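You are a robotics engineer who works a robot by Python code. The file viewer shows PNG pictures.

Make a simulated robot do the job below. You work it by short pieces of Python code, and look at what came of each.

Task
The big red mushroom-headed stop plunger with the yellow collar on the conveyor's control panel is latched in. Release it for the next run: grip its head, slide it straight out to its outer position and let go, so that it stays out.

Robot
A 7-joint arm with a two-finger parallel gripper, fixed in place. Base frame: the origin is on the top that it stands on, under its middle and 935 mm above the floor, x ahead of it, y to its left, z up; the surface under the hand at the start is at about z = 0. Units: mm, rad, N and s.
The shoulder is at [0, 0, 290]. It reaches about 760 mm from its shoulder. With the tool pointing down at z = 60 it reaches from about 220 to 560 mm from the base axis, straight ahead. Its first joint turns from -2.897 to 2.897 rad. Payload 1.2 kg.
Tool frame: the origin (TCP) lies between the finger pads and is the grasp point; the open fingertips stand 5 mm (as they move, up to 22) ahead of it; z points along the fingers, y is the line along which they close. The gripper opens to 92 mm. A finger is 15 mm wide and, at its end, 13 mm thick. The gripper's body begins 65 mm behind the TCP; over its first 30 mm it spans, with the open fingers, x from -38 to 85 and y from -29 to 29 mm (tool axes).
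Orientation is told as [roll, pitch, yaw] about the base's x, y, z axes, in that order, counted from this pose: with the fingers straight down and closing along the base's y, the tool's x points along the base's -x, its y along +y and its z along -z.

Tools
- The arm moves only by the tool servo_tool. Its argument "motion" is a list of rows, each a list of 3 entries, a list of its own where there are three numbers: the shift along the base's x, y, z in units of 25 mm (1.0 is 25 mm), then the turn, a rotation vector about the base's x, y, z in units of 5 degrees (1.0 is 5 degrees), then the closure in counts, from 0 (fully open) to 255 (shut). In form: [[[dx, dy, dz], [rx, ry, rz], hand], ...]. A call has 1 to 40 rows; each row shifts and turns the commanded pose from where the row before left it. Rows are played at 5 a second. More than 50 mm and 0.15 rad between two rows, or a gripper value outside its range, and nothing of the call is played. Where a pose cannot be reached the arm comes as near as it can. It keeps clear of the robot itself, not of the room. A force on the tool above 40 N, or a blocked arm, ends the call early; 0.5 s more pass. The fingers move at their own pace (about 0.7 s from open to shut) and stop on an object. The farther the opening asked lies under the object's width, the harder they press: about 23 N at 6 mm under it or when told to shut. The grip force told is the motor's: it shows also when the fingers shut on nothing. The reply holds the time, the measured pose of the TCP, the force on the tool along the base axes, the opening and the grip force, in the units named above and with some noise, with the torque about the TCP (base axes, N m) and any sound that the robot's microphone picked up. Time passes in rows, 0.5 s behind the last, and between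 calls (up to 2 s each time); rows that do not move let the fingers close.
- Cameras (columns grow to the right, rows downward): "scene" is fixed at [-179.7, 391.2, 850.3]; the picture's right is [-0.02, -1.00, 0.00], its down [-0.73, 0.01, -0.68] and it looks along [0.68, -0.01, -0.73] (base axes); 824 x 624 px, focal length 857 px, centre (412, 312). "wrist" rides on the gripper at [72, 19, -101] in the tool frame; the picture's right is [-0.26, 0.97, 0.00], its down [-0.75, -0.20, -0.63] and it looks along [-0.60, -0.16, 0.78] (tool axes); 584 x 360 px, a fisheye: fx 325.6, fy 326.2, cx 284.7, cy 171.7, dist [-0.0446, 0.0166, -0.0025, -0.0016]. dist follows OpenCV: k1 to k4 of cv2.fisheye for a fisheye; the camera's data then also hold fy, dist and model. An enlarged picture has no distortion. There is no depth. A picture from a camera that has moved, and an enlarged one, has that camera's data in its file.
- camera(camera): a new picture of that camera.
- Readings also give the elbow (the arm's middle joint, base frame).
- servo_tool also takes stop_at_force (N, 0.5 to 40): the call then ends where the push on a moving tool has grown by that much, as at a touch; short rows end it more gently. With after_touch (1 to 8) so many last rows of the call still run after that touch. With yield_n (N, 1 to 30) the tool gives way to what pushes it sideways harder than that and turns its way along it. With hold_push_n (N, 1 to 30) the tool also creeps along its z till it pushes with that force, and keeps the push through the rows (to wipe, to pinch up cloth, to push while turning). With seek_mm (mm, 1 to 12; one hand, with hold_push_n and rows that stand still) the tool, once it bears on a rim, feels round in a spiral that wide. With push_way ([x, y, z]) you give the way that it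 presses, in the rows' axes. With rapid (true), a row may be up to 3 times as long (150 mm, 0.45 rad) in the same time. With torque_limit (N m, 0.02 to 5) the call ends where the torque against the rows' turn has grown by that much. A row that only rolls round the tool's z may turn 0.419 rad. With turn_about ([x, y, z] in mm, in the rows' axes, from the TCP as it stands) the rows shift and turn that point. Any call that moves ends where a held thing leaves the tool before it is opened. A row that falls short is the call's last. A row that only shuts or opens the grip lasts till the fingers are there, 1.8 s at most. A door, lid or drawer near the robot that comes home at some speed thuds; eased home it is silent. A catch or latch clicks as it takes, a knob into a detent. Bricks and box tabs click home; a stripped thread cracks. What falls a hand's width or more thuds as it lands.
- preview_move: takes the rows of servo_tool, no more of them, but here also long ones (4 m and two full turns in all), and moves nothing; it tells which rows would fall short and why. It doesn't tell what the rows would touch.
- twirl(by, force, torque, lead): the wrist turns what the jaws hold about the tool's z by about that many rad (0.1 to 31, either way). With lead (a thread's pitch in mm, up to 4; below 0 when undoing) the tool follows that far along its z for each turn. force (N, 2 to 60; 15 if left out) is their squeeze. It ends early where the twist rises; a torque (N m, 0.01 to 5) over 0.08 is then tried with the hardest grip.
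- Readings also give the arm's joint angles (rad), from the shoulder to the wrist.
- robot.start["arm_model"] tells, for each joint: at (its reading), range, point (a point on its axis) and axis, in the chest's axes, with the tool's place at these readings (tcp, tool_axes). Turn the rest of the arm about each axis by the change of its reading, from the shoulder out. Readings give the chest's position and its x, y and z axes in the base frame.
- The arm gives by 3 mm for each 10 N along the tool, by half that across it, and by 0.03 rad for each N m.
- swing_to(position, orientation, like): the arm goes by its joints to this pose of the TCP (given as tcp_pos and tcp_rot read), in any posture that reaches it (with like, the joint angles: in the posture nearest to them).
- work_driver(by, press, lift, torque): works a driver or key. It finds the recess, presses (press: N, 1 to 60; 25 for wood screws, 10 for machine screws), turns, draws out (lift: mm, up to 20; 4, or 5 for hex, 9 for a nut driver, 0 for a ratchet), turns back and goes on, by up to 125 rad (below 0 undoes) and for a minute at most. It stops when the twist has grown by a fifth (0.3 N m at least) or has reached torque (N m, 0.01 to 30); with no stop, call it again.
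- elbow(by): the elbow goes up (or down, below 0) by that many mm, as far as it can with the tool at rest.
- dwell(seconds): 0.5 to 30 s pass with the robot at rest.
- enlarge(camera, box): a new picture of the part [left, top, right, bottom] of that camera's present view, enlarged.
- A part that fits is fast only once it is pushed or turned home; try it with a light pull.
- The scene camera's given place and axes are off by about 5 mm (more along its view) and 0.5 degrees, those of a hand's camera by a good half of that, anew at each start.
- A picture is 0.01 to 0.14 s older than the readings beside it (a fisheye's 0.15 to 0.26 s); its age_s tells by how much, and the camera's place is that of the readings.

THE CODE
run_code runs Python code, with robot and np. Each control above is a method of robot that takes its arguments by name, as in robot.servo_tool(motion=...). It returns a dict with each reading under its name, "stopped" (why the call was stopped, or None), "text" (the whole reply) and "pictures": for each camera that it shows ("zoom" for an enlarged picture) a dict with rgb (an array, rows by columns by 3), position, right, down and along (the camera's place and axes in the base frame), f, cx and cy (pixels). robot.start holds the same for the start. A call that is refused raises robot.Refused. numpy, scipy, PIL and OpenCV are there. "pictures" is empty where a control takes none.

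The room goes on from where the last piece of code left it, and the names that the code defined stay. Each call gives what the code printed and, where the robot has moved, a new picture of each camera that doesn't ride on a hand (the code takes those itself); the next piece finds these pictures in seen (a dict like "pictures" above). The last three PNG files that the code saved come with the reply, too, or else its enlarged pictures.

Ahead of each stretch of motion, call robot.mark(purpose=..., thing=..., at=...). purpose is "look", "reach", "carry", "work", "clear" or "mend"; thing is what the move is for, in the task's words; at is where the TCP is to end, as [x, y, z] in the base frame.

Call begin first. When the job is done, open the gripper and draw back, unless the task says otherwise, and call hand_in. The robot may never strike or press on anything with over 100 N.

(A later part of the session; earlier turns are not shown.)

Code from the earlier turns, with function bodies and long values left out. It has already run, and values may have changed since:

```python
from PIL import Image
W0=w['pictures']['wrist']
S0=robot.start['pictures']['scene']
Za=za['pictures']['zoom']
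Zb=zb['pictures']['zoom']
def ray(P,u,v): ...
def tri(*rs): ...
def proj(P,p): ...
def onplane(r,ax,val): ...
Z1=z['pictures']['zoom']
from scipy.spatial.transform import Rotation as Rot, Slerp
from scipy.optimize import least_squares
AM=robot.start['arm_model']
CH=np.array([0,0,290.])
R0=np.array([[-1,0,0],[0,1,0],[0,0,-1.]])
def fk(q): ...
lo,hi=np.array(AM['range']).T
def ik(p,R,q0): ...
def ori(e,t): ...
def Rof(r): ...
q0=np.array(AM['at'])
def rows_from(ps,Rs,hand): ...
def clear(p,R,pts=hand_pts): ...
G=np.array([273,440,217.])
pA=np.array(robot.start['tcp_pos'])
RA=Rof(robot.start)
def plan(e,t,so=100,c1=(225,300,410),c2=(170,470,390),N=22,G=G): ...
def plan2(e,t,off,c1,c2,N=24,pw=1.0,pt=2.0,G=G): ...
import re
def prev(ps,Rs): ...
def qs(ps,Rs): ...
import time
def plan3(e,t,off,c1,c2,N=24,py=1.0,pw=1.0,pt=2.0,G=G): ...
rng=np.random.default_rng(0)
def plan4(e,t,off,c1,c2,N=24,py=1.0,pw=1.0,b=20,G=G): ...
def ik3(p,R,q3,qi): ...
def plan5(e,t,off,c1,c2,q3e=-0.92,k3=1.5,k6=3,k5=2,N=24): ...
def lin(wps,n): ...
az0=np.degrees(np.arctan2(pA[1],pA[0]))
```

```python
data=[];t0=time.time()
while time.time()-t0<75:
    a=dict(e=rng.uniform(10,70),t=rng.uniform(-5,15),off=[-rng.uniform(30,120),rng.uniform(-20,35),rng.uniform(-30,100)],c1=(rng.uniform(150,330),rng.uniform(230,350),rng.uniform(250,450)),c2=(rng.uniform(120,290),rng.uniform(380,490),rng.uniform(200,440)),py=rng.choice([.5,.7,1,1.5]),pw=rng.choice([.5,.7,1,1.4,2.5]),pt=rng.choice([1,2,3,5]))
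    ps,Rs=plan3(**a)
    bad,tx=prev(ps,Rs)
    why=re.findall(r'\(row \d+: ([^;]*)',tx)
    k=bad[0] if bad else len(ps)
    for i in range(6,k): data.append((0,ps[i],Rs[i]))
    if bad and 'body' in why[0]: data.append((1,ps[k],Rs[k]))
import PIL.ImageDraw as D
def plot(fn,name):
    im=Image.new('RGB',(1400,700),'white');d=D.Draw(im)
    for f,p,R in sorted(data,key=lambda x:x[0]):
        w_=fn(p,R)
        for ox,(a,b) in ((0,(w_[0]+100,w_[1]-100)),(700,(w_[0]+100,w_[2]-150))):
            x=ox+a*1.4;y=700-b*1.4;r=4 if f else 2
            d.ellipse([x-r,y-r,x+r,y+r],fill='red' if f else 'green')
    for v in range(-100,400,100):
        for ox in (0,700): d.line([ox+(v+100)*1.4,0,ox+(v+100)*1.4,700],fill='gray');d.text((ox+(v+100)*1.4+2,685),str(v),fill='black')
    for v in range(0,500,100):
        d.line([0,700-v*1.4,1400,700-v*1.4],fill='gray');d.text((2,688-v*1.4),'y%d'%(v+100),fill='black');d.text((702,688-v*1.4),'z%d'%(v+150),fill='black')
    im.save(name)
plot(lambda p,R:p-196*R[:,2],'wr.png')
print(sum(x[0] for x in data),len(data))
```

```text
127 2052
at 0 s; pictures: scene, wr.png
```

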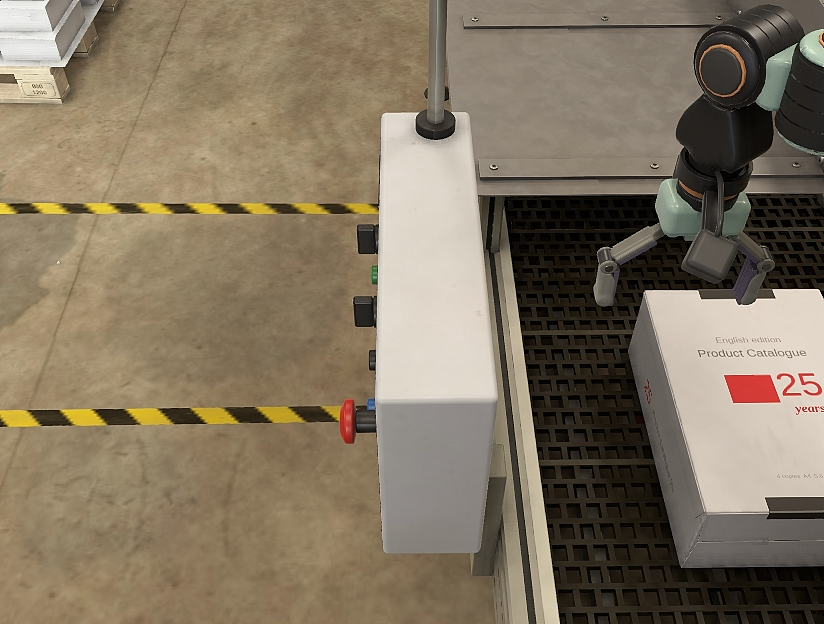

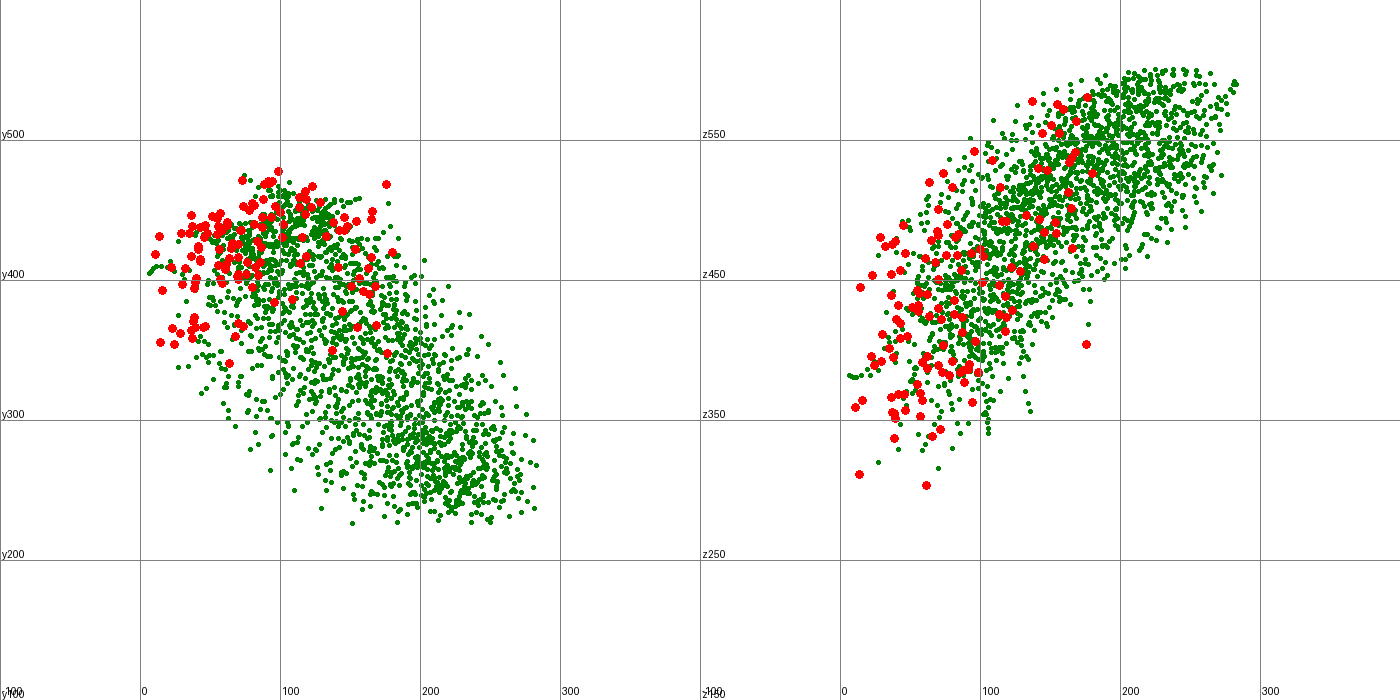

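```python
AX=np.array([np.array(a)/np.linalg.norm(a) for a in AM['axis']]);PT=np.array(AM['point'],float);AT=np.array(AM['at'])
def rod(a,th):
    K=np.array([[0,-a[2],a[1]],[a[2],0,-a[0]],[-a[1],a[0],0]]);return np.eye(3)+np.sin(th)*K+(1-np.cos(th))*K@K
def fkj(q):
    R=np.eye(3);t=np.zeros(3);P=[];A=[]
    for i in range(7):
        P.append(R@PT[i]+t+CH);A.append(R@AX[i]);Ri=rod(AX[i],q[i]-AT[i]);t=R@(PT[i]-Ri@PT[i])+t;R=R@Ri
    p=R@np.array(AM['tcp'])+t+CH;P=np.array(P);A=np.array(A)
    return p,R@np.array(AM['tool_axes']).T,P,np.r_[np.cross(A,p-P).T/1000,A.T]
def dls(p,R,q,k=0.0):
    q=q.copy()
    for it in range(8):
        pp,RR,P,J=fkj(q)
        e=np.r_[(p-pp)/1000,Rot.from_matrix(R@RR.T).as_rotvec()]
        Jp=J.T@np.linalg.inv(J@J.T+1e-5*np.eye(6))
        q=np.clip(q+Jp@e+(np.eye(7)-Jp@J)@(k*(q0-q)),lo,hi)
    return q,P
paths=[];t0=time.time()
while time.time()-t0<45:
    a=dict(e=rng.uniform(10,70),t=rng.uniform(-5,15),off=[-rng.uniform(30,120),rng.uniform(-20,35),rng.uniform(-30,100)],c1=(rng.uniform(150,330),rng.uniform(230,350),rng.uniform(250,450)),c2=(rng.uniform(120,290),rng.uniform(380,490),rng.uniform(200,440)),py=rng.choice([.5,.7,1,1.5]),pw=rng.choice([.5,.7,1,1.4,2.5]),pt=rng.choice([1,2,3,5]))
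    ps,Rs=plan3(**a);bad,tx=prev(ps,Rs);why=re.findall(r'\(row \d+: ([^;]*)',tx)
    if bad and 'body' in why[0]: paths.append((ps,Rs,bad[0]))
for k in (0,0.02,0.1):
    F=[]
    for ps,Rs,b in paths:
        q=q0
        for i in range(b+1): q,P=dls(ps[i],Rs[i],q,k)
        F.append(np.r_[q,P[3]])
    F=np.array(F);print(k,len(F));print(F.mean(0).round(2));print(F.std(0).round(2))
    if k==0: print(F[:25].round(2))
```

```text
0 66
[-1.5300e+00  6.6000e-01 -1.1000e-01  1.2600e+00  1.0700e+00  9.0000e-01
  1.7500e+00  1.1900e+01  1.9839e+02  4.9883e+02]
[ 0.07  0.14  0.16  0.19  0.18  0.38  0.33 15.37 30.39 27.76]
[[-1.4600e+00  6.7000e-01 -2.0000e-01  1.1700e+00  1.0300e+00  1.2100e+00
   1.3100e+00  2.8210e+01  2.0191e+02  4.9852e+02]
 [-1.4500e+00  4.0000e-01 -3.1000e-01  1.2300e+00  5.8000e-01  1.4100e+00
   1.3700e+00  2.6100e+01  1.3747e+02  5.4586e+02]
 [-1.3800e+00  8.3000e-01 -2.7000e-01  8.9000e-01  9.1000e-01  1.2900e+00
   1.7300e+00  5.1970e+01  2.2862e+02  4.6343e+02]
 [-1.6000e+00  6.1000e-01 -7.0000e-02  1.3200e+00  1.0300e+00  9.6000e-01
   1.4700e+00 -4.3100e+00  1.9102e+02  5.1031e+02]
 [-1.5700e+00  4.4000e-01 -5.0000e-02  1.3900e+00  1.1900e+00  9.1000e-01
   1.2000e+00  1.8300e+00  1.4995e+02  5.4011e+02]
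 [-1.5600e+00  8.9000e-01 -5.0000e-02  1.3800e+00  1.2000e+00  4.1000e-01
   1.7200e+00  3.6500e+00  2.4457e+02  4.4879e+02]
 [-1.5400e+00  6.0000e-01 -8.0000e-02  1.3400e+00  1.2300e+00  5.5000e-01
   1.8200e+00  7.3500e+00  1.8725e+02  5.1344e+02]
 [-1.5200e+00  6.7000e-01 -6.0000e-02  1.1800e+00  1.2200e+00  8.8000e-01
   1.5800e+00  1.2020e+01  2.0419e+02  4.9786e+02]
 [-1.4800e+00  6.4000e-01  0.0000e+00  1.1500e+00  1.0800e+00  1.1100e+00
   1.8800e+00  1.6940e+01  1.9604e+02  5.0523e+02]
 [-1.5900e+00  5.8000e-01 -1.4000e-01  1.2100e+00  1.1500e+00  9.8000e-01
   1.3500e+00  1.3400e+00  1.8410e+02  5.1616e+02]
 [-1.4700e+00  7.3000e-01  0.0000e+00  1.1200e+00  1.0400e+00  1.1000e+00
   1.9200e+00  2.2350e+01  2.1379e+02  4.8708e+02]
 [-1.6200e+00  5.8000e-01 -7.0000e-02  1.4900e+00  1.1600e+00  5.5000e-01
   1.5800e+00 -5.9900e+00  1.8433e+02  5.1590e+02]
 [-1.3600e+00  9.7000e-01 -7.0000e-02  8.8000e-01  9.4000e-01  1.1600e+00
   2.0200e+00  5.5410e+01  2.5002e+02  4.2952e+02]
 [-1.6000e+00  8.0000e-01 -2.0000e-02  1.2900e+00  1.1900e+00  6.3000e-01
   1.9000e+00 -6.1900e+00  2.2911e+02  4.7031e+02]
 [-1.5400e+00  8.1000e-01  6.0000e-02  1.4200e+00  1.2300e+00  4.2000e-01
   2.1500e+00  5.6300e+00  2.3004e+02  4.6914e+02]
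 [-1.5000e+00  8.8000e-01 -0.0000e+00  1.1300e+00  1.1300e+00  8.6000e-01
   2.0900e+00  1.8090e+01  2.4153e+02  4.5242e+02]
 [-1.5100e+00  7.2000e-01  9.0000e-02  1.3900e+00  1.2700e+00  6.9000e-01
   2.0500e+00  1.0760e+01  2.1262e+02  4.8929e+02]
 [-1.5600e+00  7.2000e-01  6.0000e-02  1.4600e+00  1.2300e+00  4.7000e-01
   2.2500e+00  1.3700e+00  2.1382e+02  4.8829e+02]
 [-1.4500e+00  4.3000e-01 -2.5000e-01  1.1900e+00  8.0000e-01  1.4400e+00
   1.6000e+00  2.5160e+01  1.4460e+02  5.4199e+02]
 [-1.6000e+00  3.6000e-01 -1.0000e-02  1.5200e+00  1.2300e+00  8.5000e-01
   1.4600e+00 -3.9500e+00  1.3023e+02  5.5089e+02]
 [-1.5600e+00  6.4000e-01 -1.0000e-02  1.4900e+00  1.2200e+00  5.4000e-01
   1.7700e+00  3.0100e+00  1.9726e+02  5.0476e+02]
 [-1.5700e+00  7.5000e-01 -2.0000e-02  1.6900e+00  1.2300e+00  2.5000e-01
   2.3600e+00 -2.4000e-01  2.2057e+02  4.8077e+02]
 [-1.5000e+00  4.9000e-01 -2.3000e-01  1.2000e+00  9.6000e-01  1.3500e+00
   1.5200e+00  1.8830e+01  1.6058e+02  5.3270e+02]
 [-1.5500e+00  8.2000e-01  6.0000e-02  1.3600e+00  1.2200e+00  3.6000e-01
   2.2700e+00  3.7700e+00  2.3305e+02  4.6526e+02]
 [-1.6300e+00  5.5000e-01 -6.8000e-01  1.0500e+00  7.2000e-01  1.4500e+00
   9.0000e-01  8.3000e+00  1.7223e+02  5.2518e+02]]
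0.02 66
[-1.5300e+00  6.6000e-01 -1.2000e-01  1.2700e+00  1.0500e+00  9.1000e-01
  1.7600e+00  1.0840e+01  1.9782e+02  4.9952e+02]
[ 0.07  0.14  0.16  0.18  0.2   0.37  0.33 15.37 30.1  27.4 ]
0.1 66
[-1.5600e+00  6.5000e-01 -1.8000e-01  1.2800e+00  1.0000e+00  9.3000e-01
  1.7900e+00  6.3200e+00  1.9705e+02  5.0022e+02]
[ 0.08  0.14  0.14  0.18  0.18  0.36  0.32 17.78 30.18 27.45]
at 0 s; pictures: scene
```

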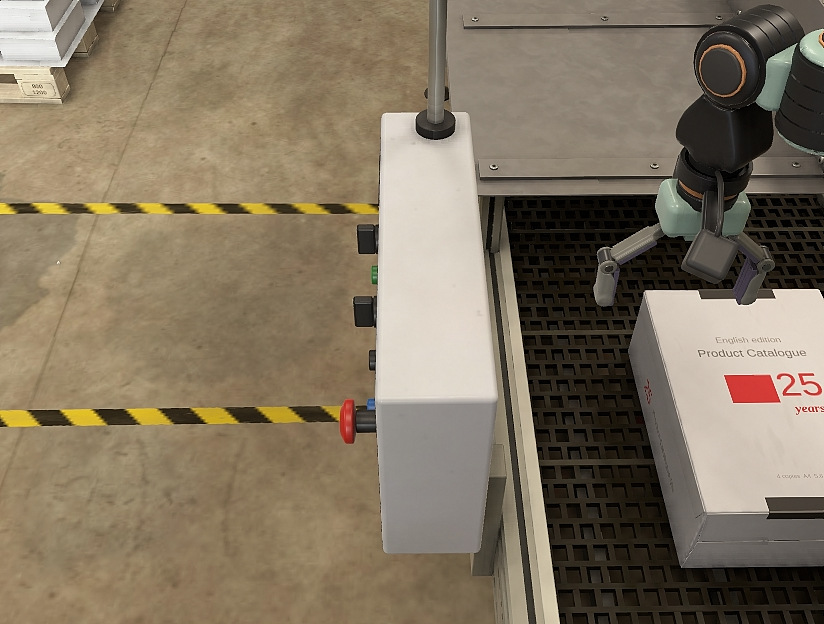

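```python
for e1,t1,off in ((52,2,[-55,15,85]),(55,0,[-50,20,90]),(50,0,[-45,20,75]),(55,3,[-45,20,85])):
  for c1,c2 in (((235,300,410),(185,460,390)),):
    ps,Rs=plan3(e1,t1,off,c1,c2,N=20,py=1,pw=1,pt=3)
    c=min(clear(x,y) for x,y in zip(ps,Rs))
    q=q0
    for p,R in zip(ps,Rs): q,P=dls(p,R,q)
    print(e1,t1,off,round(c),q.round(2),prev(ps,Rs)[0])
    for e2,t2 in ((35,0),(35,6),(30,0),(30,6),(40,8),(40,14),(25,0)):
        p2,R2=lin([(ps[-1],Rs[-1]),(G+[-3,0,2],ori(e2,t2)),(G+[-3,18,2],ori(e2,t2))],[8,3])
        qq=q
        for p,R in zip(p2,R2): qq,P=dls(p,R,qq)
        print('    ',e2,t2,round(min(clear(x,y) for x,y in zip(p2,R2))),qq.round(2),prev(ps+p2[1:],Rs+R2[1:])[0])
```

```text
52 2 [-55, 15, 85] 31 [-1.53  0.83 -0.16  0.93  1.2   0.98  1.87] [10, 11, 12]
     35 0 0 [-1.44  0.93 -0.01  1.22  1.1   0.44  2.22] [10, 11, 12]
     35 6 0 [-1.5   1.05 -0.12  1.01  1.18  0.61  2.11] [10, 11, 12]
     30 0 0 [-1.48  0.96 -0.04  1.23  1.14  0.38  2.25] [10, 11, 12]
     30 6 3 [-1.53  1.07 -0.14  1.03  1.22  0.55  2.14] [10, 11, 12]
     40 8 0 [-1.49  1.08 -0.16  0.9   1.18  0.76  2.02] [10, 11, 12]
     40 14 1 [-1.55  1.29 -0.53  0.59  1.2   1.16  1.9 ] [10, 11, 12]
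     25 0 5 [-1.51  1.   -0.07  1.24  1.18  0.33  2.28] [10, 11, 12]
55 0 [-50, 20, 90] 36 [-1.49  0.82 -0.13  0.89  1.16  1.01  1.85] [10, 11, 12]
     35 0 0 [-1.43  0.94  0.02  1.21  1.12  0.43  2.21] [10, 11, 12]
     35 6 0 [-1.49  1.05 -0.1   1.01  1.2   0.6   2.09] [10, 11, 12]
     30 0 0 [-1.47  0.97 -0.01  1.23  1.16  0.37  2.24] [10, 11, 12]
     30 6 3 [-1.52  1.08 -0.12  1.02  1.23  0.54  2.13] [10, 11, 12]
     40 8 0 [-1.48  1.08 -0.15  0.89  1.2   0.75  2.01] [10, 11, 12]
     40 14 1 [-1.55  1.29 -0.53  0.59  1.2   1.16  1.89] [10, 11, 12]
     25 0 5 [-1.5   1.   -0.04  1.23  1.2   0.31  2.27] [10, 11, 12]
50 0 [-45, 20, 75] 31 [-1.49  0.81 -0.07  1.01  1.14  0.85  1.95] [10, 11]
     35 0 0 [-1.45  0.93 -0.02  1.22  1.1   0.44  2.22] [10, 11]
     35 6 0 [-1.5   1.05 -0.12  1.01  1.18  0.61  2.11] [10, 11]
     30 0 0 [-1.48  0.96 -0.04  1.23  1.14  0.38  2.25] [10, 11]
     30 6 3 [-1.53  1.07 -0.14  1.03  1.22  0.55  2.14] [10, 11]
     40 8 0 [-1.49  1.08 -0.16  0.9   1.18  0.76  2.02] [10, 11]
     40 14 1 [-1.55  1.29 -0.53  0.59  1.2   1.16  1.89] [10, 11]
     25 0 5 [-1.52  1.   -0.07  1.24  1.18  0.33  2.29] [10, 11]
55 3 [-45, 20, 85] 33 [-1.53  0.92 -0.28  0.76  1.18  1.15  1.79] [10, 11, 12]
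     35 0 0 [-1.41  0.94  0.05  1.21  1.15  0.41  2.19] [10, 11, 12]
     35 6 0 [-1.48  1.05 -0.08  1.    1.22  0.59  2.08] [10, 11, 12]
     30 0 0 [-1.45  0.97  0.02  1.22  1.18  0.35  2.23] [10, 11, 12]
     30 6 3 [-1.51  1.08 -0.1   1.02  1.25  0.52  2.12] [10, 11, 12]
     40 8 0 [-1.48  1.08 -0.13  0.89  1.22  0.74  1.99] [10, 11, 12]
     40 14 1 [-1.55  1.29 -0.53  0.59  1.21  1.16  1.89] [10, 11, 12]
     25 0 5 [-1.48  1.   -0.01  1.23  1.22  0.29  2.26] [10, 11, 12]
at 0 s; pictures: scene
```

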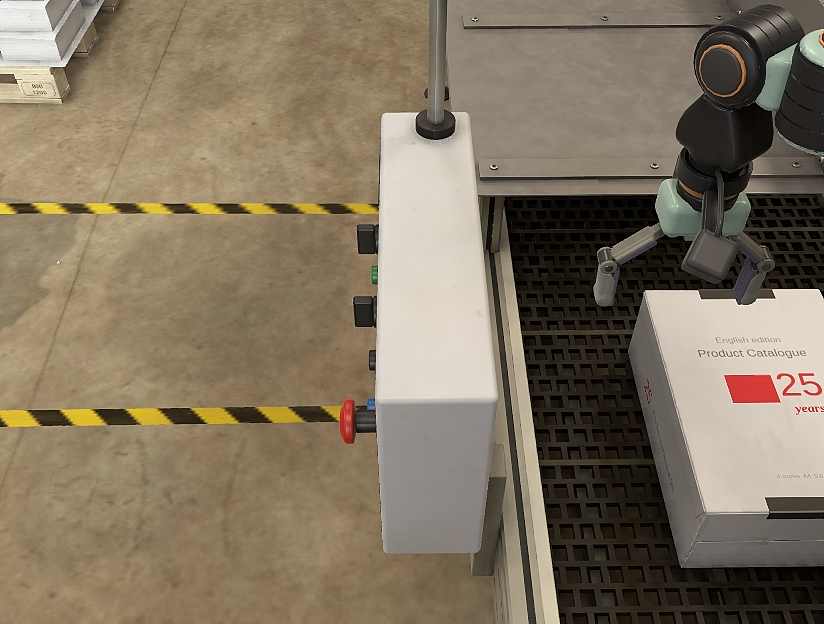

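```python
for e1,t1,off in ((55,0,[-50,15,88]),(50,0,[-45,15,75]),(48,-3,[-50,15,70])):
  for b in (5,10):
    ps,Rs=plan4(e1,t1,off,(235,300,410),(190,455,390),N=20,b=b)
    c=min(clear(x,y) for x,y in zip(ps,Rs))
    out=[]
    for e2,t2 in ((33,0),(33,6),(28,0),(28,6),(22,2)):
        p2,R2=lin([(ps[-1],Rs[-1]),(G+[-3,0,2],ori(e2,t2)),(G+[-3,18,2],ori(e2,t2))],[8,3])
        out.append(((e2,t2),prev(ps+p2[1:],Rs+R2[1:])[0]))
    print(e1,t1,off,b,round(c),out)
```

```text
55 0 [-50, 15, 88] 5 30 [((33, 0), [14]), ((33, 6), [14]), ((28, 0), [14]), ((28, 6), [14]), ((22, 2), [14])]
55 0 [-50, 15, 88] 10 30 [((33, 0), [17, 18, 20]), ((33, 6), [17, 18, 20]), ((28, 0), [17, 18, 20]), ((28, 6), [17, 18, 20]), ((22, 2), [17, 18, 20])]
50 0 [-45, 15, 75] 5 27 [((33, 0), [15, 16]), ((33, 6), [15, 16]), ((28, 0), [15, 16]), ((28, 6), [15, 16, 30, 31]), ((22, 2), [15, 16, 31])]
50 0 [-45, 15, 75] 10 27 [((33, 0), []), ((33, 6), [30, 31]), ((28, 0), []), ((28, 6), [27, 28, 29, 30, 31]), ((22, 2), [28, 29, 30, 31])]
48 -3 [-50, 15, 70] 5 26 [((33, 0), []), ((33, 6), [30, 31]), ((28, 0), []), ((28, 6), [28, 29, 30, 31]), ((22, 2), [28, 29, 30, 31])]
48 -3 [-50, 15, 70] 10 26 [((33, 0), []), ((33, 6), [30, 31]), ((28, 0), []), ((28, 6), [28, 29, 30, 31]), ((22, 2), [28, 29, 30, 31])]
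at 0 s; pictures: scene
```

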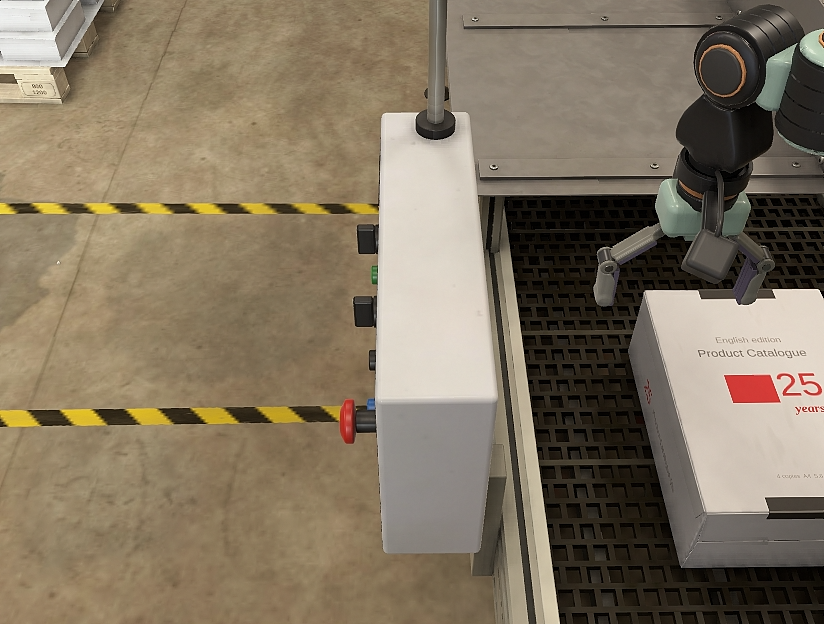

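```python
ps,Rs=plan4(48,-3,[-50,19,72],(235,300,412),(188,457,392),N=20,b=8)
c=min(clear(x,y) for x,y in zip(ps,Rs));rows=rows_from(ps,Rs,0)
p2,R2=lin([(ps[-1],Rs[-1]),(G+[-3,0,2],ori(28,0)),(G+[-3,18,2],ori(28,0))],[8,3])
bad,tx=prev(ps+p2[1:],Rs+R2[1:]);print(c,bad,tx,max(np.linalg.norm(r[1])*5*np.pi/180 for r in rows))
if not bad and c>24:
    robot.mark(purpose='reach',thing='red stop plunger',at=ps[-1].round(1).tolist())
    r=robot.servo_tool(motion=rows);print(r['text'])
    cmd_p,cmd_R=ps[-1].copy(),Rs[-1].copy()
    w1=robot.camera(camera='wrist');W1=w1['pictures']['wrist']
    Image.fromarray(W1['rgb']).resize((1752,1080),Image.LANCZOS).save('w1.png')
    print(proj(W1,G))
```

```text
30.528526621338813 [] every row is in reach 0.1113886163477
time: 4.8
tcp_pos: [223.5, 459.6, 289.8]
tcp_rot: [0.736, 0.039, -1.531]
force: [-0.4, 0.4, 0.0]
moment: [0.0, 0.02, -0.01]
finger_gap: 92.2
gripper_force: 0.1
joint angles: [-1.328, 0.771, 0.314, 1.096, 1.307, 0.569, 1.929]
elbow: [45.0, 218.9, 479.8]
joints allow a turn about the tool's z of: [1.047, 0.0]
chest position: [0.8, 0.4, 290.3]
chest axes: [[1.0, 0.0, 0.0], [0.0, 1.0, 0.0], [0.0, 0.0, 1.0]]
[276.97727697 111.72093348]
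at 5 s; pictures: scene, w1.png
```

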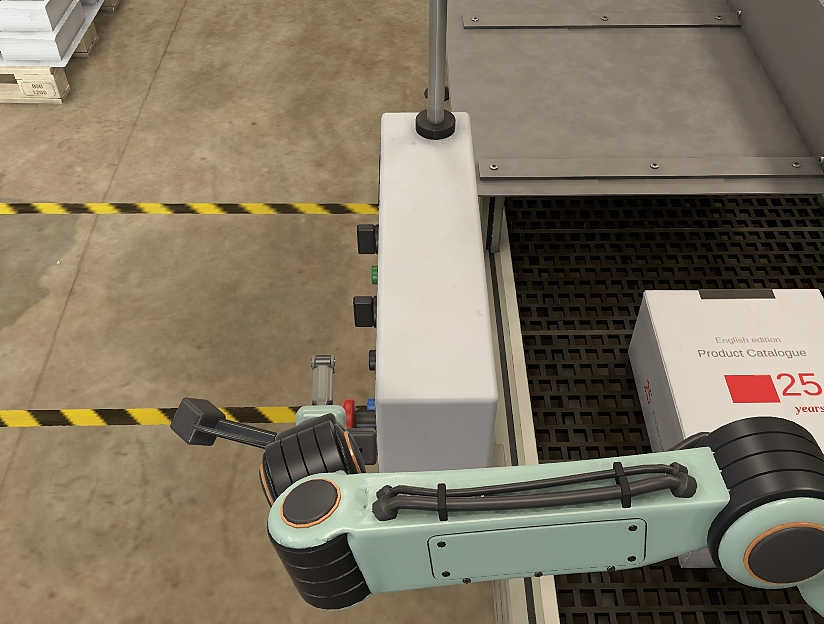

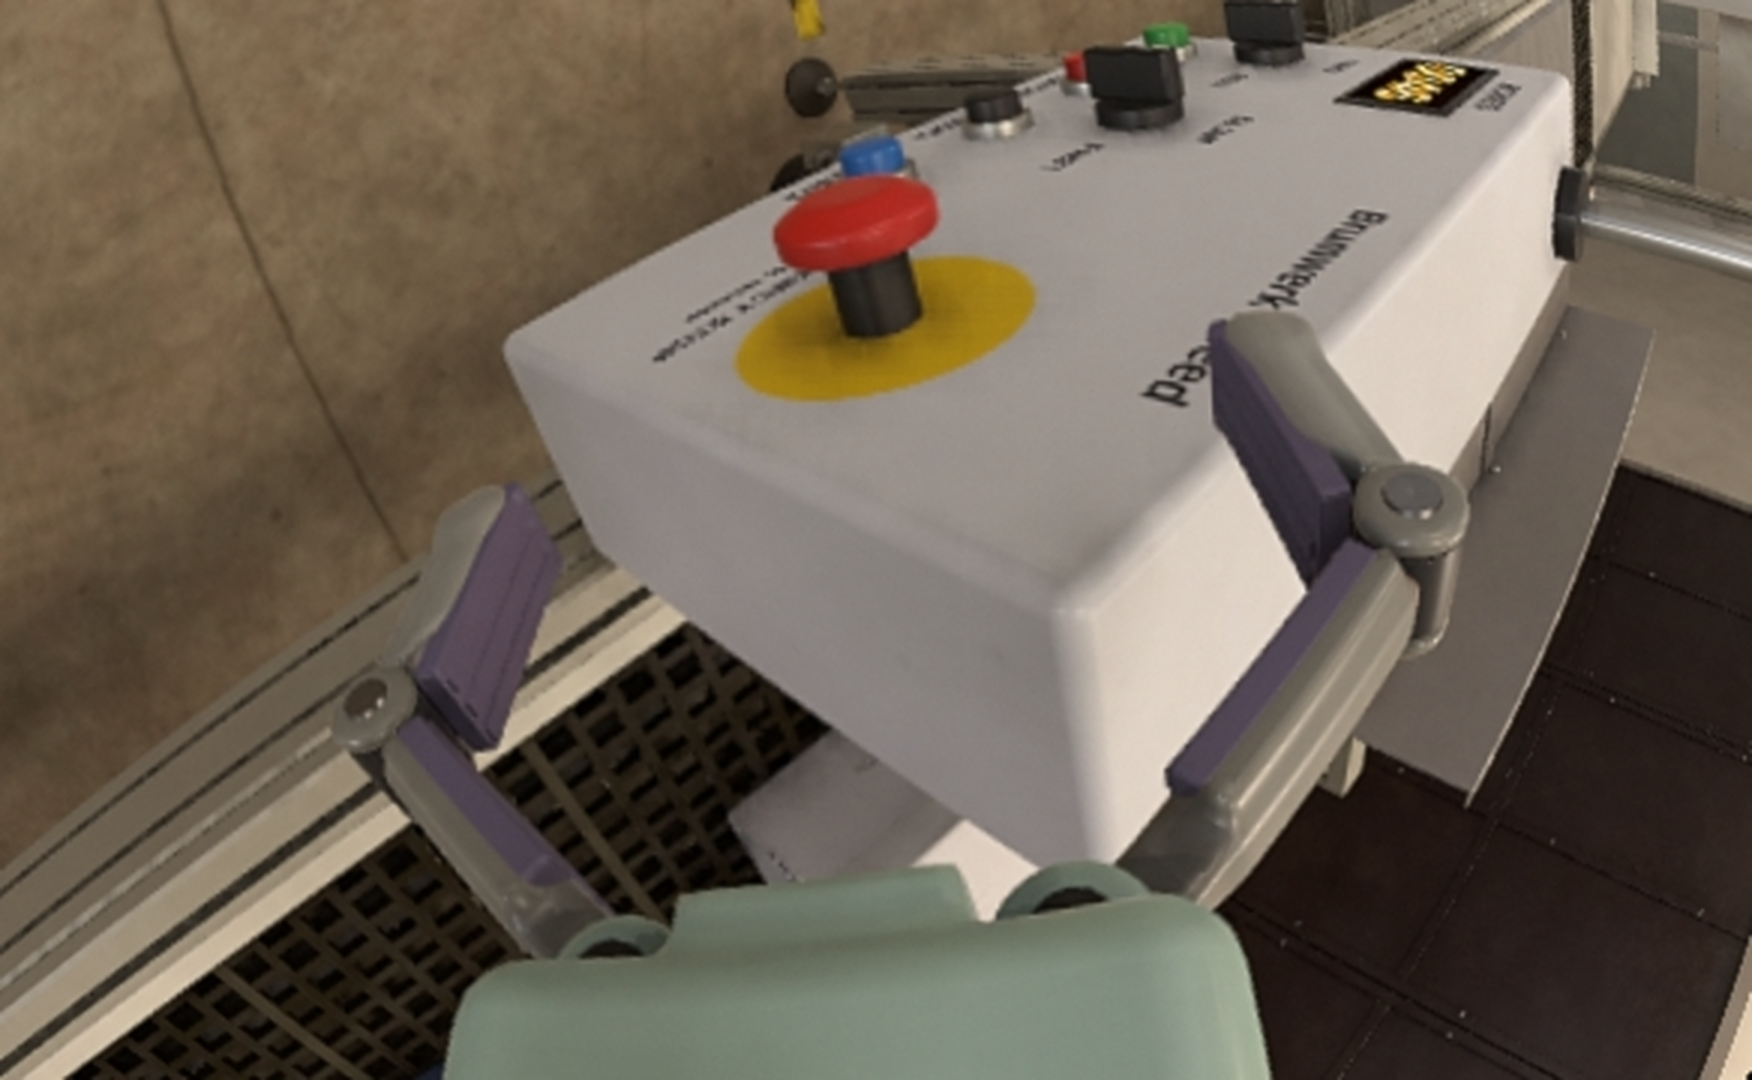

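```python
print({a:b for a,b in W1.items() if a!='rgb'})
Y1=robot.enlarge(camera='wrist',box=[235,40,355,145])['pictures']['zoom'];Image.fromarray(Y1['rgb']).save('y1.png')
Y2=robot.enlarge(camera='wrist',box=[150,0,450,300])['pictures']['zoom'];Image.fromarray(Y2['rgb']).save('y2.png')
Y3=robot.enlarge(camera='scene',box=[280,335,420,475])['pictures']['zoom'];Image.fromarray(Y3['rgb']).save('y3.png')
for Y in (Y1,Y2,Y3): print({a:b for a,b in Y.items() if a in('f','cx','cy')},Y['rgb'].shape)
print(tri(ray(W1,857/3,222/3),ray(Z1,297,349)))
print(tri(ray(W1,1075/3,600/3),ray(S0,379,401)))
print(tri(ray(W1,505/3,345/3),ray(S0,384,552)))
```

```text
{'position': array([166.8, 524.7, 380.2]), 'right': array([ 0.7254, -0.2594,  0.6374]), 'down': array([-0.5409, -0.7876,  0.295 ]), 'along': array([ 0.4256, -0.5589, -0.7117]), 'f': 325.6, 'cx': 284.7, 'cy': 171.7, 'fy': 326.2, 'dist': array([-0.0446,  0.0166, -0.0025, -0.0016]), 'model': 'fisheye', 'age_s': 0.173}
{'f': 1463.8, 'cx': 240.5, 'cy': 673.0} (584, 584, 3)
{'f': 511.0, 'cx': 255.7, 'cy': 342.2} (584, 584, 3)
{'f': 3820.7, 'cx': 688.3, 'cy': -102.5} (624, 824, 3)
(array([313.1, 444.3, 173.3]), [6.0, 6.0])
(array([249.8, 412.7, 289.8]), [6.2, 6.2])
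(array([255.1, 412.3,  12.3]), [3.4, 3.4])
at 5 s; pictures: y1.png, y2.png, y3.png
```

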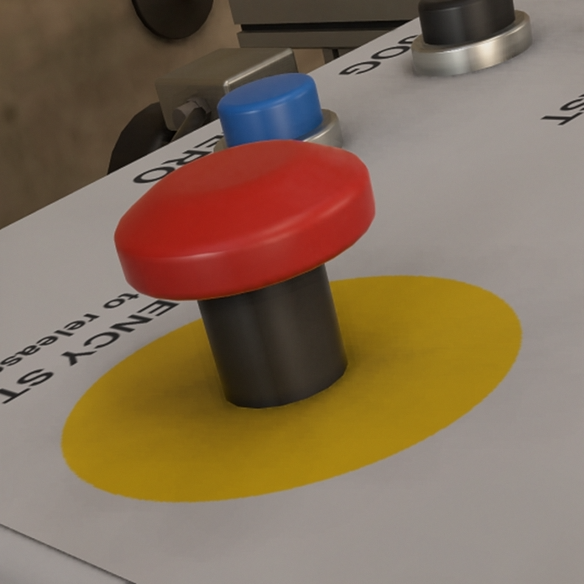

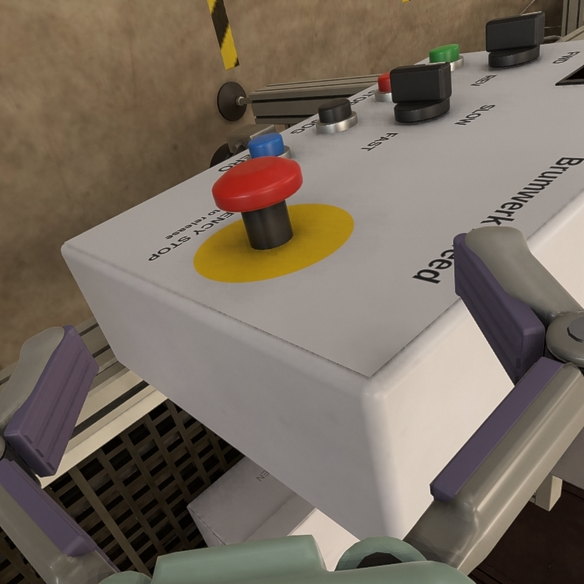

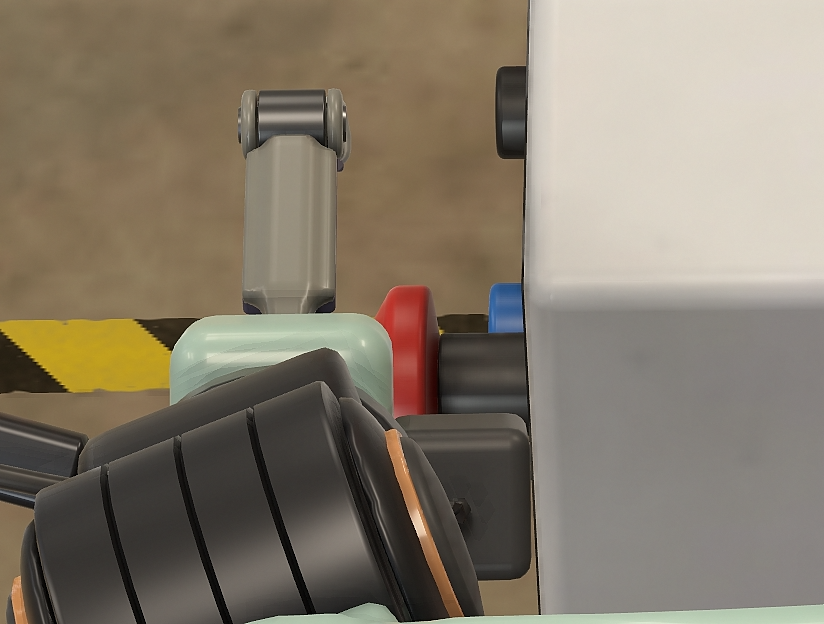

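```python
def tool_pose(r): return np.array(r['tcp_pos']),Rof(r)
p1,R1=tool_pose(w1)
print((R1.T@(W1['position']-p1)).round(1))
for x in (7.5,-7.5):
    for y in (46.1,-46.1): print(x,y,(proj(W1,p1+R1@[x,y,5])*3).round())
F1=robot.enlarge(camera='wrist',box=[380,85,500,225])['pictures']['zoom']
F2=robot.enlarge(camera='wrist',box=[100,140,220,270])['pictures']['zoom']
def draw(P,pts,name,col='lime'):
    im=Image.fromarray(P['rgb']);d=D.Draw(im)
    for p in pts:
        u,v=proj(P,p);d.ellipse([u-2,v-2,u+2,v+2],outline=col)
    if name: im.save(name)
    return im
tp=[p1+R1@[x,y,zz] for x in(7.5,-7.5) for y in(46.1,-46.1) for zz in(5,-25)]
draw(F1,tp,'f1.png');draw(F2,tp,'f2.png')
Y4=robot.enlarge(camera='wrist',box=[470,0,584,114])['pictures']['zoom'];Image.fromarray(Y4['rgb']).save('y4.png')
for Y in (F1,F2,Y4): print({a:b for a,b in Y.items() if a in('f','cx','cy')},Y['rgb'].shape)
```

```text
Traceback (most recent call last):
  File "code24", line 3, in <module>
    p1,R1=tool_pose(w1)
          ~~~~~~~~~^^^^
  File "code24", line 2, in tool_pose
    def tool_pose(r): return np.array(r['tcp_pos']),Rof(r)
                                      ~^^^^^^^^^^^
KeyError: 'tcp_pos'
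at 5 s; pictures: none, as the robot has not moved
```

```python
r1=r
p1,R1=tool_pose(r1)
print((R1.T@(W1['position']-p1)).round(1))
for x in (7.5,-7.5):
    for y in (46.1,-46.1): print(x,y,(proj(W1,p1+R1@[x,y,5])*3).round())
F1=robot.enlarge(camera='wrist',box=[380,85,500,225])['pictures']['zoom']
F2=robot.enlarge(camera='wrist',box=[100,140,220,270])['pictures']['zoom']
def draw(P,pts,name,col='lime'):
    im=Image.fromarray(P['rgb']);d=D.Draw(im)
    for p in pts:
        u,v=proj(P,p);d.ellipse([u-2,v-2,u+2,v+2],outline=col)
    if name: im.save(name)
    return im
tp=[p1+R1@[x,y,zz] for x in(7.5,-7.5) for y in(46.1,-46.1) for zz in(5,-25)]
draw(F1,tp,'f1.png');draw(F2,tp,'f2.png')
Y4=robot.enlarge(camera='wrist',box=[470,0,584,114])['pictures']['zoom'];Image.fromarray(Y4['rgb']).save('y4.png')
for Y in (F1,F2,Y4): print({a:b for a,b in Y.items() if a in('f','cx','cy')},Y['rgb'].shape)
```

```text
[  70.8   18.8 -101.3]
7.5 46.1 [1192.  323.]
7.5 -46.1 [527. 477.]
-7.5 46.1 [1199.  419.]
-7.5 -46.1 [572. 555.]
{'f': 1100.3, 'cx': -328.6, 'cy': 364.6} (584, 584, 3)
{'f': 1234.3, 'cx': 833.6, 'cy': 139.1} (584, 584, 3)
{'f': 557.4, 'cx': -367.8, 'cy': 621.4} (584, 584, 3)
at 5 s; pictures: f1.png, f2.png, y4.png
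```

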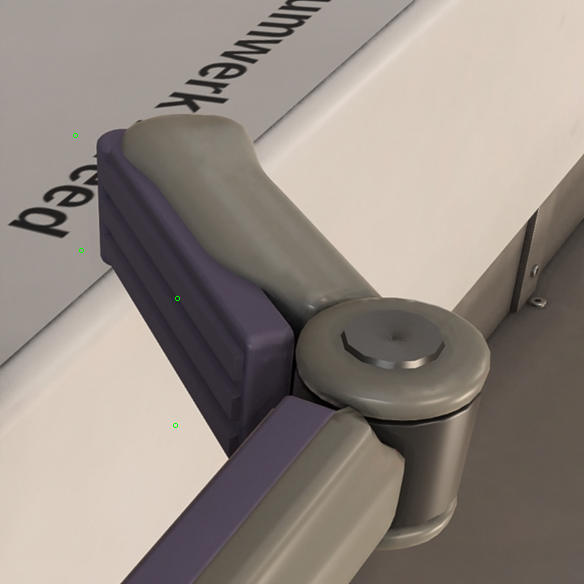

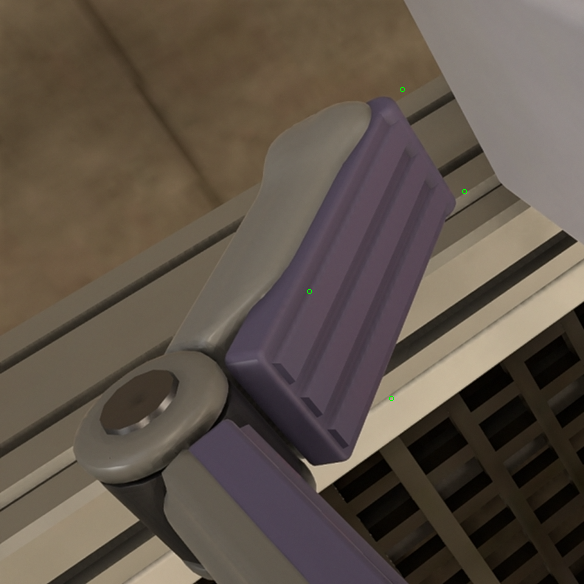

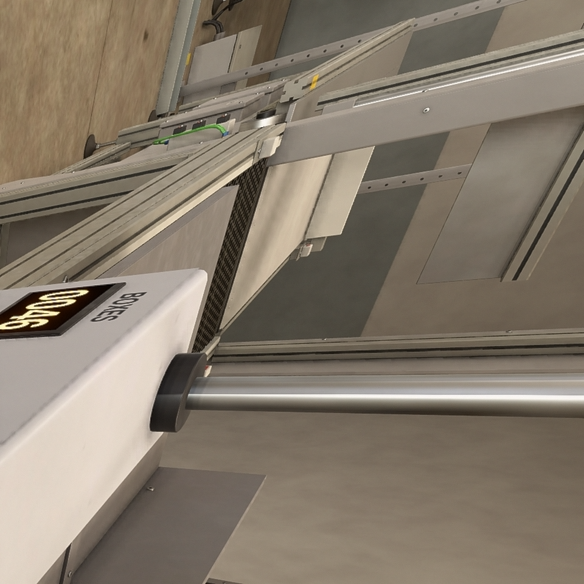

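```python
im=Image.fromarray(S0['rgb']);im.crop((580,220,800,420)).resize((1100,1000),Image.BICUBIC).save('c1.png')
im.crop((340,380,520,570)).resize((900,950),Image.BICUBIC).save('c2.png')
```

```text
at 5 s; pictures: c1.png, c2.png
```

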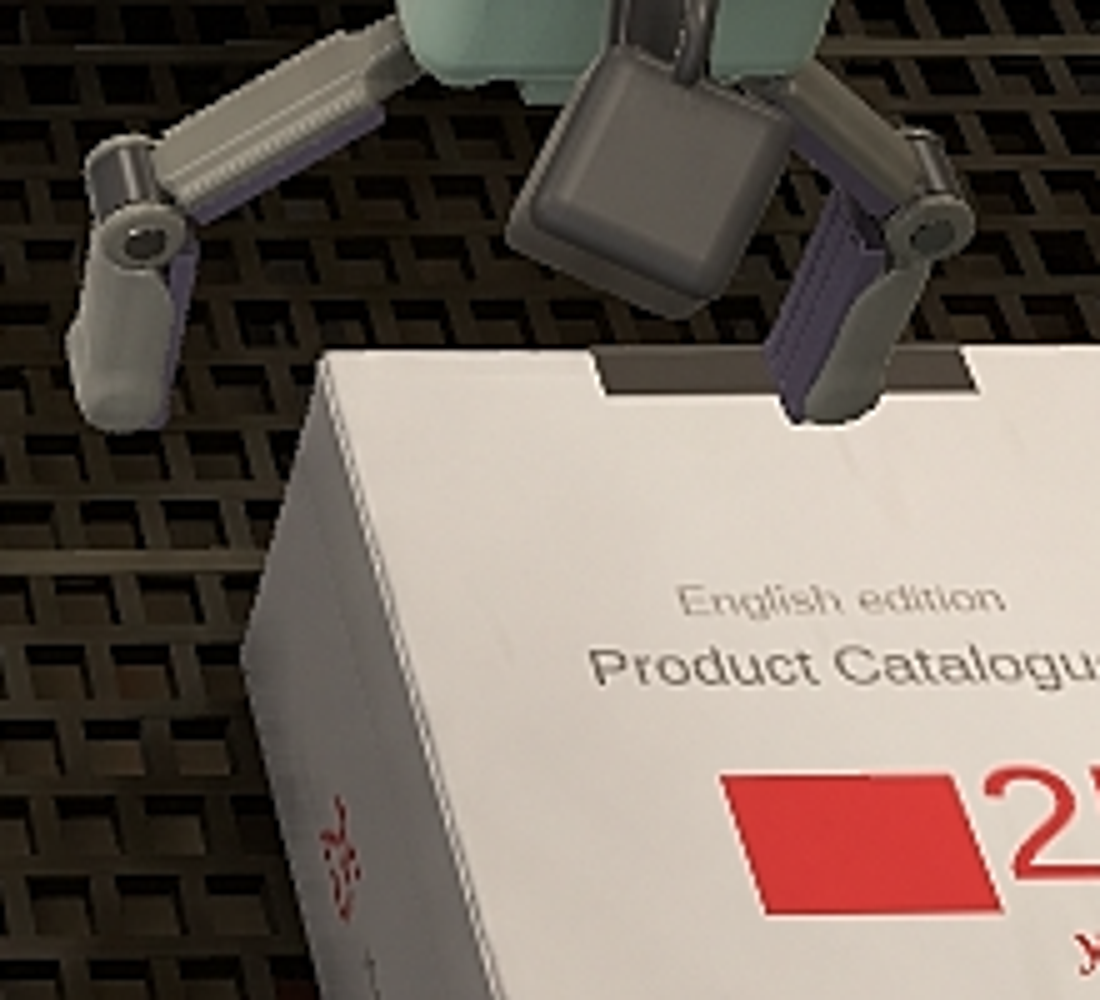

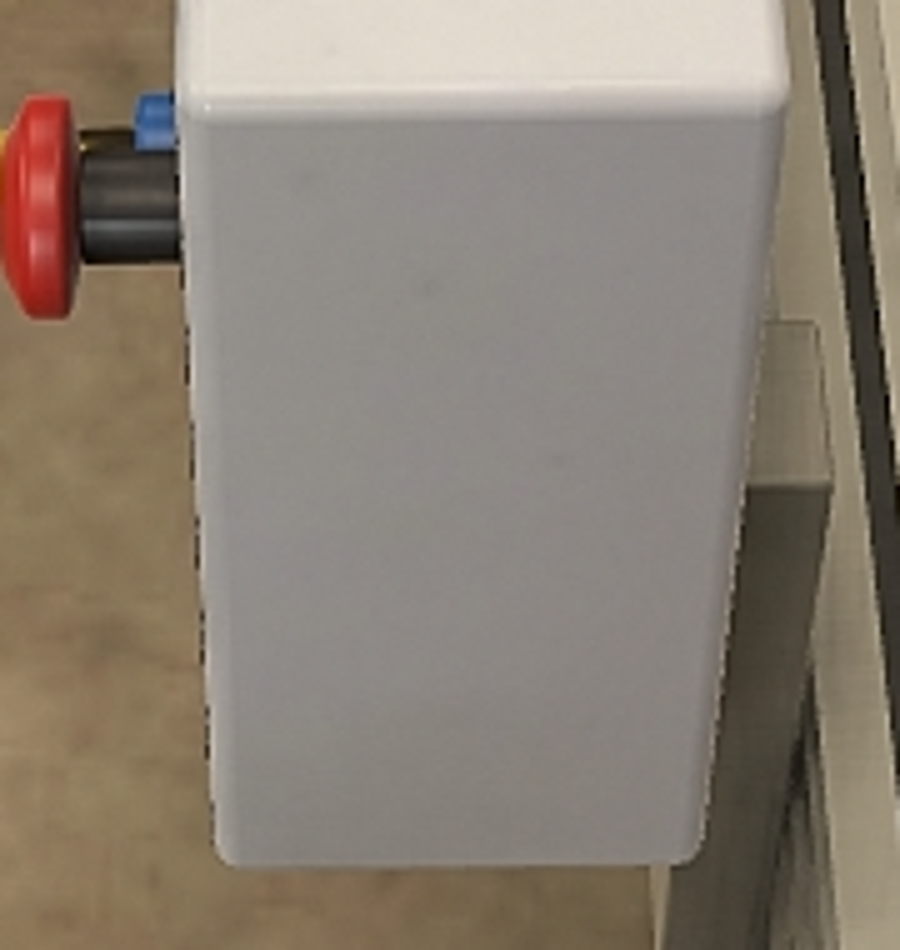

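```python
def adj(P,dx):
    # dx: shift and turn in the camera's own axes
    Q=dict(P);B=np.c_[P['right'],P['down'],P['along']]
    B2=B@Rot.from_rotvec(dx[3:]).as_matrix()
    Q['position']=np.array(P['position'])+B@dx[:3];Q['right'],Q['down'],Q['along']=B2.T
    return Q
def c1_(u,v): return (580+u/5-.5,220+v/5-.5)
def c2_(u,v): return (340+u/5-.5,380+v/5-.5)
def b3(u,v): return (u/3-.5,v/3-.5)
# name: [(pic, kind, uv, sigma in mrad)]
OBS={
'ntp':[(S0,'s',c2_(190,105),2),(Y2,'w',(373,386),10),(W0,'w',b3(1682,5),10)],
'ntm':[(S0,'s',c2_(778,100),2),(W0,'w',b3(1405,5),10)],
'nbp':[(S0,'s',c2_(222,860),2),(Y2,'w',(64,247),4)],
'nbm':[(S0,'s',c2_(695,858),2),(Y2,'w',(118,358),5)],
'ftp':[(Zb,'s',(146,248),1.5),(Y4,'w',(204,273),4)],
'ftm':[(Zb,'s',(628,245),1.5),(Za,'w',(120,249),4)],
'pole':[(Zb,'s',(444,283),1),(Za,'w',(203,238),3),(Y4,'w',(194,392),4)],
'head':[(Z1,'s',(297,349),1),(Y1,'w',(246,232),3)],
'jog':[(Y3,'s',(497,112),1),(Y2,'w',(334,104),3)],
'bx1':[(S0,'s',c1_(325,352),1),(W0,'w',b3(836,603),3)],
'r1':[(S0,'s',c1_(766,913),1),(W0,'w',b3(607,368),3)],
'r2':[(S0,'s',c1_(721,775),1),(W0,'w',b3(635,431),3)],
'r3':[(S0,'s',c1_(1003,911),1),(W0,'w',b3(514,395),3)],
'r4':[(S0,'s',c1_(950,774),1),(W0,'w',b3(544,457),3)],
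'bx2':[(S0,'s',(706,512),2),(W0,'w',b3(628,57),3)],
}
pS,RS=tool_pose(robot.start)
PIN=[(S0,'s',c1_(147,241),1,pS,RS,1,1),(S0,'s',c1_(933,232),1,pS,RS,1,-1),(Y3,'s',(239,120),1,p1,R1,1,1),(Y3,'s',(349,120),1,p1,R1,-1,1),(F1,'w',(395,338),4,p1,R1,1,1),(F2,'w',(140,400),4,p1,R1,1,-1)]
def angres(P,uv,X,sg):
    o,d=ray(P,*uv);v=X-o;v/=np.linalg.norm(v);return np.cross(d,v)*1000/sg
def solve(OBS,PIN):
    names=list(OBS)
    def f(x):
        ds,dw,k=x[:6],x[6:12],x[12:15];X=x[15:].reshape(-1,3)
        o=[ds[:3]/[5,5,8],ds[3:]/0.007,dw[:3]/[3,3,4],dw[3:]/0.005]
        for n,Xi in zip(names,X):
            for P,kd,uv,sg in OBS[n]: o.append(angres(adj(P,ds if kd=='s' else dw),uv,Xi,sg))
        for P,kd,uv,sg,p,R,sx,sy in PIN: o.append(angres(adj(P,ds if kd=='s' else dw),uv,p+R@(k*[sx,sy,1]),sg*1.5))
        return np.concatenate(o)
    x0=np.r_[np.zeros(12),9,57,-30,np.concatenate([tri(*[ray(P,*uv) for P,_,uv,_ in OBS[n]])[0] for n in names])]
    s=least_squares(f,x0,x_scale='jac');C=np.linalg.inv(s.jac.T@s.jac);sd=np.sqrt(np.diag(C))
    print('cost',s.cost,'scene',s.x[:6].round(4),'wrist',s.x[6:12].round(4),'pin',s.x[12:15].round(1))
    out={}
    for i,n in enumerate(names): out[n]=s.x[15+3*i:18+3*i];print(n,out[n].round(1),sd[15+3*i:18+3*i].round(1))
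    return s.x[:6],s.x[6:12],out
ds,dw,X=solve(OBS,PIN)
Z1c=adj(Z1,ds)
hz=X['head'][2]
for nm,(u,v) in dict(tip=(240,348),rimF=(275,349),rimB=(320,349),back=(333,348),face=(445,348)).items(): print(nm,onplane(ray(Z1c,u,v),2,hz))
print('dia',254/Z1['f']*((X['head']-Z1c['position'])@Z1c['along'])/1.008)
```

```text
cost 3.7328521549265328 scene [-3.5182e+00 -2.6204e+00  6.7280e-01  8.0000e-03 -4.0000e-03 -2.0000e-04] wrist [-5.8690e-01  1.4409e+00 -2.8540e-01 -1.1000e-03 -3.1000e-03 -6.0000e-04] pin [  9.3  56.1 -38.5]
ntp [247.7 419.2 297.7] [1.8 1.3 2.3]
ntm [245.3 324.1 300. ] [2.5 1.3 3.9]
nbp [248.3 419.6  44.9] [2.5 1.7 6.3]
nbm [248.1 323.5  39.7] [2.6 2.3 5.7]
ftp [648.6 417.9 301.9] [5.4 1.8 3.4]
ftm [641.8 323.5 306.1] [7.  1.8 4.6]
pole [614.1 361.  316.8] [3.1 1.4 2.6]
head [301.6 449.1 195.1] [2.3 1.  3.2]
jog [455.6 438.1 101.7] [5.  1.3 5.8]
bx1 [544.3 108.8 120.9] [18.6  7.  19.5]
r1 [382.3  43.9 111.3] [5.7 4.4 8.9]
r2 [414.7  46.9 118.6] [ 7.7  5.3 10.9]
r3 [382.2  -7.4 111.1] [5.6 5.1 8.8]
r4 [418.2  -6.3 113.8] [ 7.6  6.2 10.7]
bx2 [248.  107.2 114.1] [2.2 2.4 6.3]
tip [301.8 458.6 195.1]
rimF [301.5 452.8 195.1]
rimB [301.4 445.3 195.1]
back [301.6 443.2 195.1]
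face [301.3 424.6 195.1]
dia 41.756477574216014
at 5 s; pictures: none, as the robot has not moved
```

```python
H=X['head'].copy()
BL=np.array([245,322,35.]);BH=np.array([650,424,302.])
body=np.array([[-38,y,zz] for y in(-15,0,15) for zz in(-65,-80,-95,-110)]+[[-19,y,zz] for y in(-31,31) for zz in(-65,-95)]+[[-10,y,zz] for y in(-65,65) for zz in(-30,-45)]+[[-7.5,y,zz] for y in(-58,-30,30,58) for zz in(20,5)]+[[-45,y,zz] for y in(-40,40) for zz in(-130,-200)],float)
def stage2(e,t,so=38,N=9):
    Rg=ori(e,t);g=H-5*Rg[:,2];pre=g-so*Rg[:,2]
    l=np.linspace(0,1,N+1);s=0.3*l+0.7*(3*l**2-2*l**3)
    c=pre-25*Rg[:,2]
    ps=[(1-u)**2*cmd_p+2*u*(1-u)*c+u*u*pre for u in s]
    sl=Slerp([0,1],Rot.from_matrix([cmd_R,Rg]));Rs=[sl(u).as_matrix() for u in s]
    p2,R2=lin([(pre,Rg),(g,Rg),(g+[0,25,0],Rg)],[4,5])
    return ps,Rs,p2,R2
qn=np.array(r1['joint angles'])
for e in (28,35,42,50):
  for t in (10,13,16,19):
    ps,Rs,p2,R2=stage2(e,t)
    bad,tx=prev(ps+p2[1:],Rs+R2[1:]);q=qn
    for p,R in zip(ps+p2[1:],Rs+R2[1:]): q,P=dls(p,R,q)
    print(e,t,round(min(clear(x,y,body) for x,y in zip(ps+p2,Rs+R2)),1),q.round(2),bad,re.findall(r'\(row \d+: ([^;]*)',tx))
```

```text
28 10 3.0 [-1.49  1.46 -0.46  0.39  1.31  0.91  1.88] [4, 5, 6, 7, 8] ["the arm would meet the robot's body"]
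28 13 5.6 [-1.52  1.51 -0.77  0.4   1.08  1.2   2.08] [3, 4, 5, 6, 7, 8] ["the arm would meet the robot's body"]
28 16 9.3 [-1.5   1.55 -0.96  0.34  0.85  1.4   2.27] [2, 4, 5, 6, 7, 8] ["the arm would meet the robot's body"]
28 19 13.2 [-1.45  1.57 -1.09  0.25  0.56  1.55  2.53] [1, 2, 3, 4, 5, 6, 7, 8] ["the arm would meet the robot's body"]
35 10 0.0 [-1.47  1.41 -0.46  0.41  1.23  1.02  1.88] [5, 6, 7, 8, 18] ["the arm would meet the robot's body"]
35 13 3.8 [-1.49  1.46 -0.73  0.39  1.01  1.27  2.07] [4, 5, 6, 7, 8] ["the arm would meet the robot's body"]
35 16 7.9 [-1.46  1.51 -0.9   0.31  0.77  1.46  2.27] [2, 4, 5, 6, 7, 8] ["the arm would meet the robot's body"]
35 19 12.0 [-1.42  1.52 -1.    0.22  0.42  1.58  2.59] [1, 2, 3, 4, 5, 6, 7, 8] ["the arm would meet the robot's body"]
42 10 0.0 [-1.44  1.38 -0.5   0.41  1.12  1.16  1.91] [5, 6, 7, 8, 18] ["the arm would meet the robot's body"]
42 13 3.8 [-1.45  1.43 -0.71  0.35  0.9   1.37  2.09] [4, 5, 6, 7, 8, 18] ["the arm would meet the robot's body"]
42 16 7.9 [-1.41  1.47 -0.85  0.26  0.63  1.52  2.33] [2, 3, 4, 5, 6, 7, 8] ["the arm would meet the robot's body"]
42 19 12.0 [-1.38  1.44 -0.9   0.25 -0.    1.59  2.9 ] [2, 3, 4, 5, 6, 7, 8] ["the arm would meet the robot's body"]
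50 10 0.0 [-1.4   1.36 -0.53  0.37  0.95  1.32  1.97] [6, 7, 8, 17, 18] ["the arm would meet the robot's body"]
50 13 3.8 [-1.38  1.4  -0.69  0.29  0.71  1.49  2.18] [4, 5, 6, 7, 8, 18] ["the arm would meet the robot's body"]
50 16 7.9 [-1.34  1.42 -0.76  0.21  0.31  1.6   2.55] [3, 4, 5, 6, 7, 8] ["the arm would meet the robot's body"]
50 19 12.0 [-1.3   1.45 -0.82  0.12  0.06  1.7   2.77] [2, 3, 4, 5, 6, 7, 8] ["the arm would meet the robot's body"]
at 5 s; pictures: scene
```

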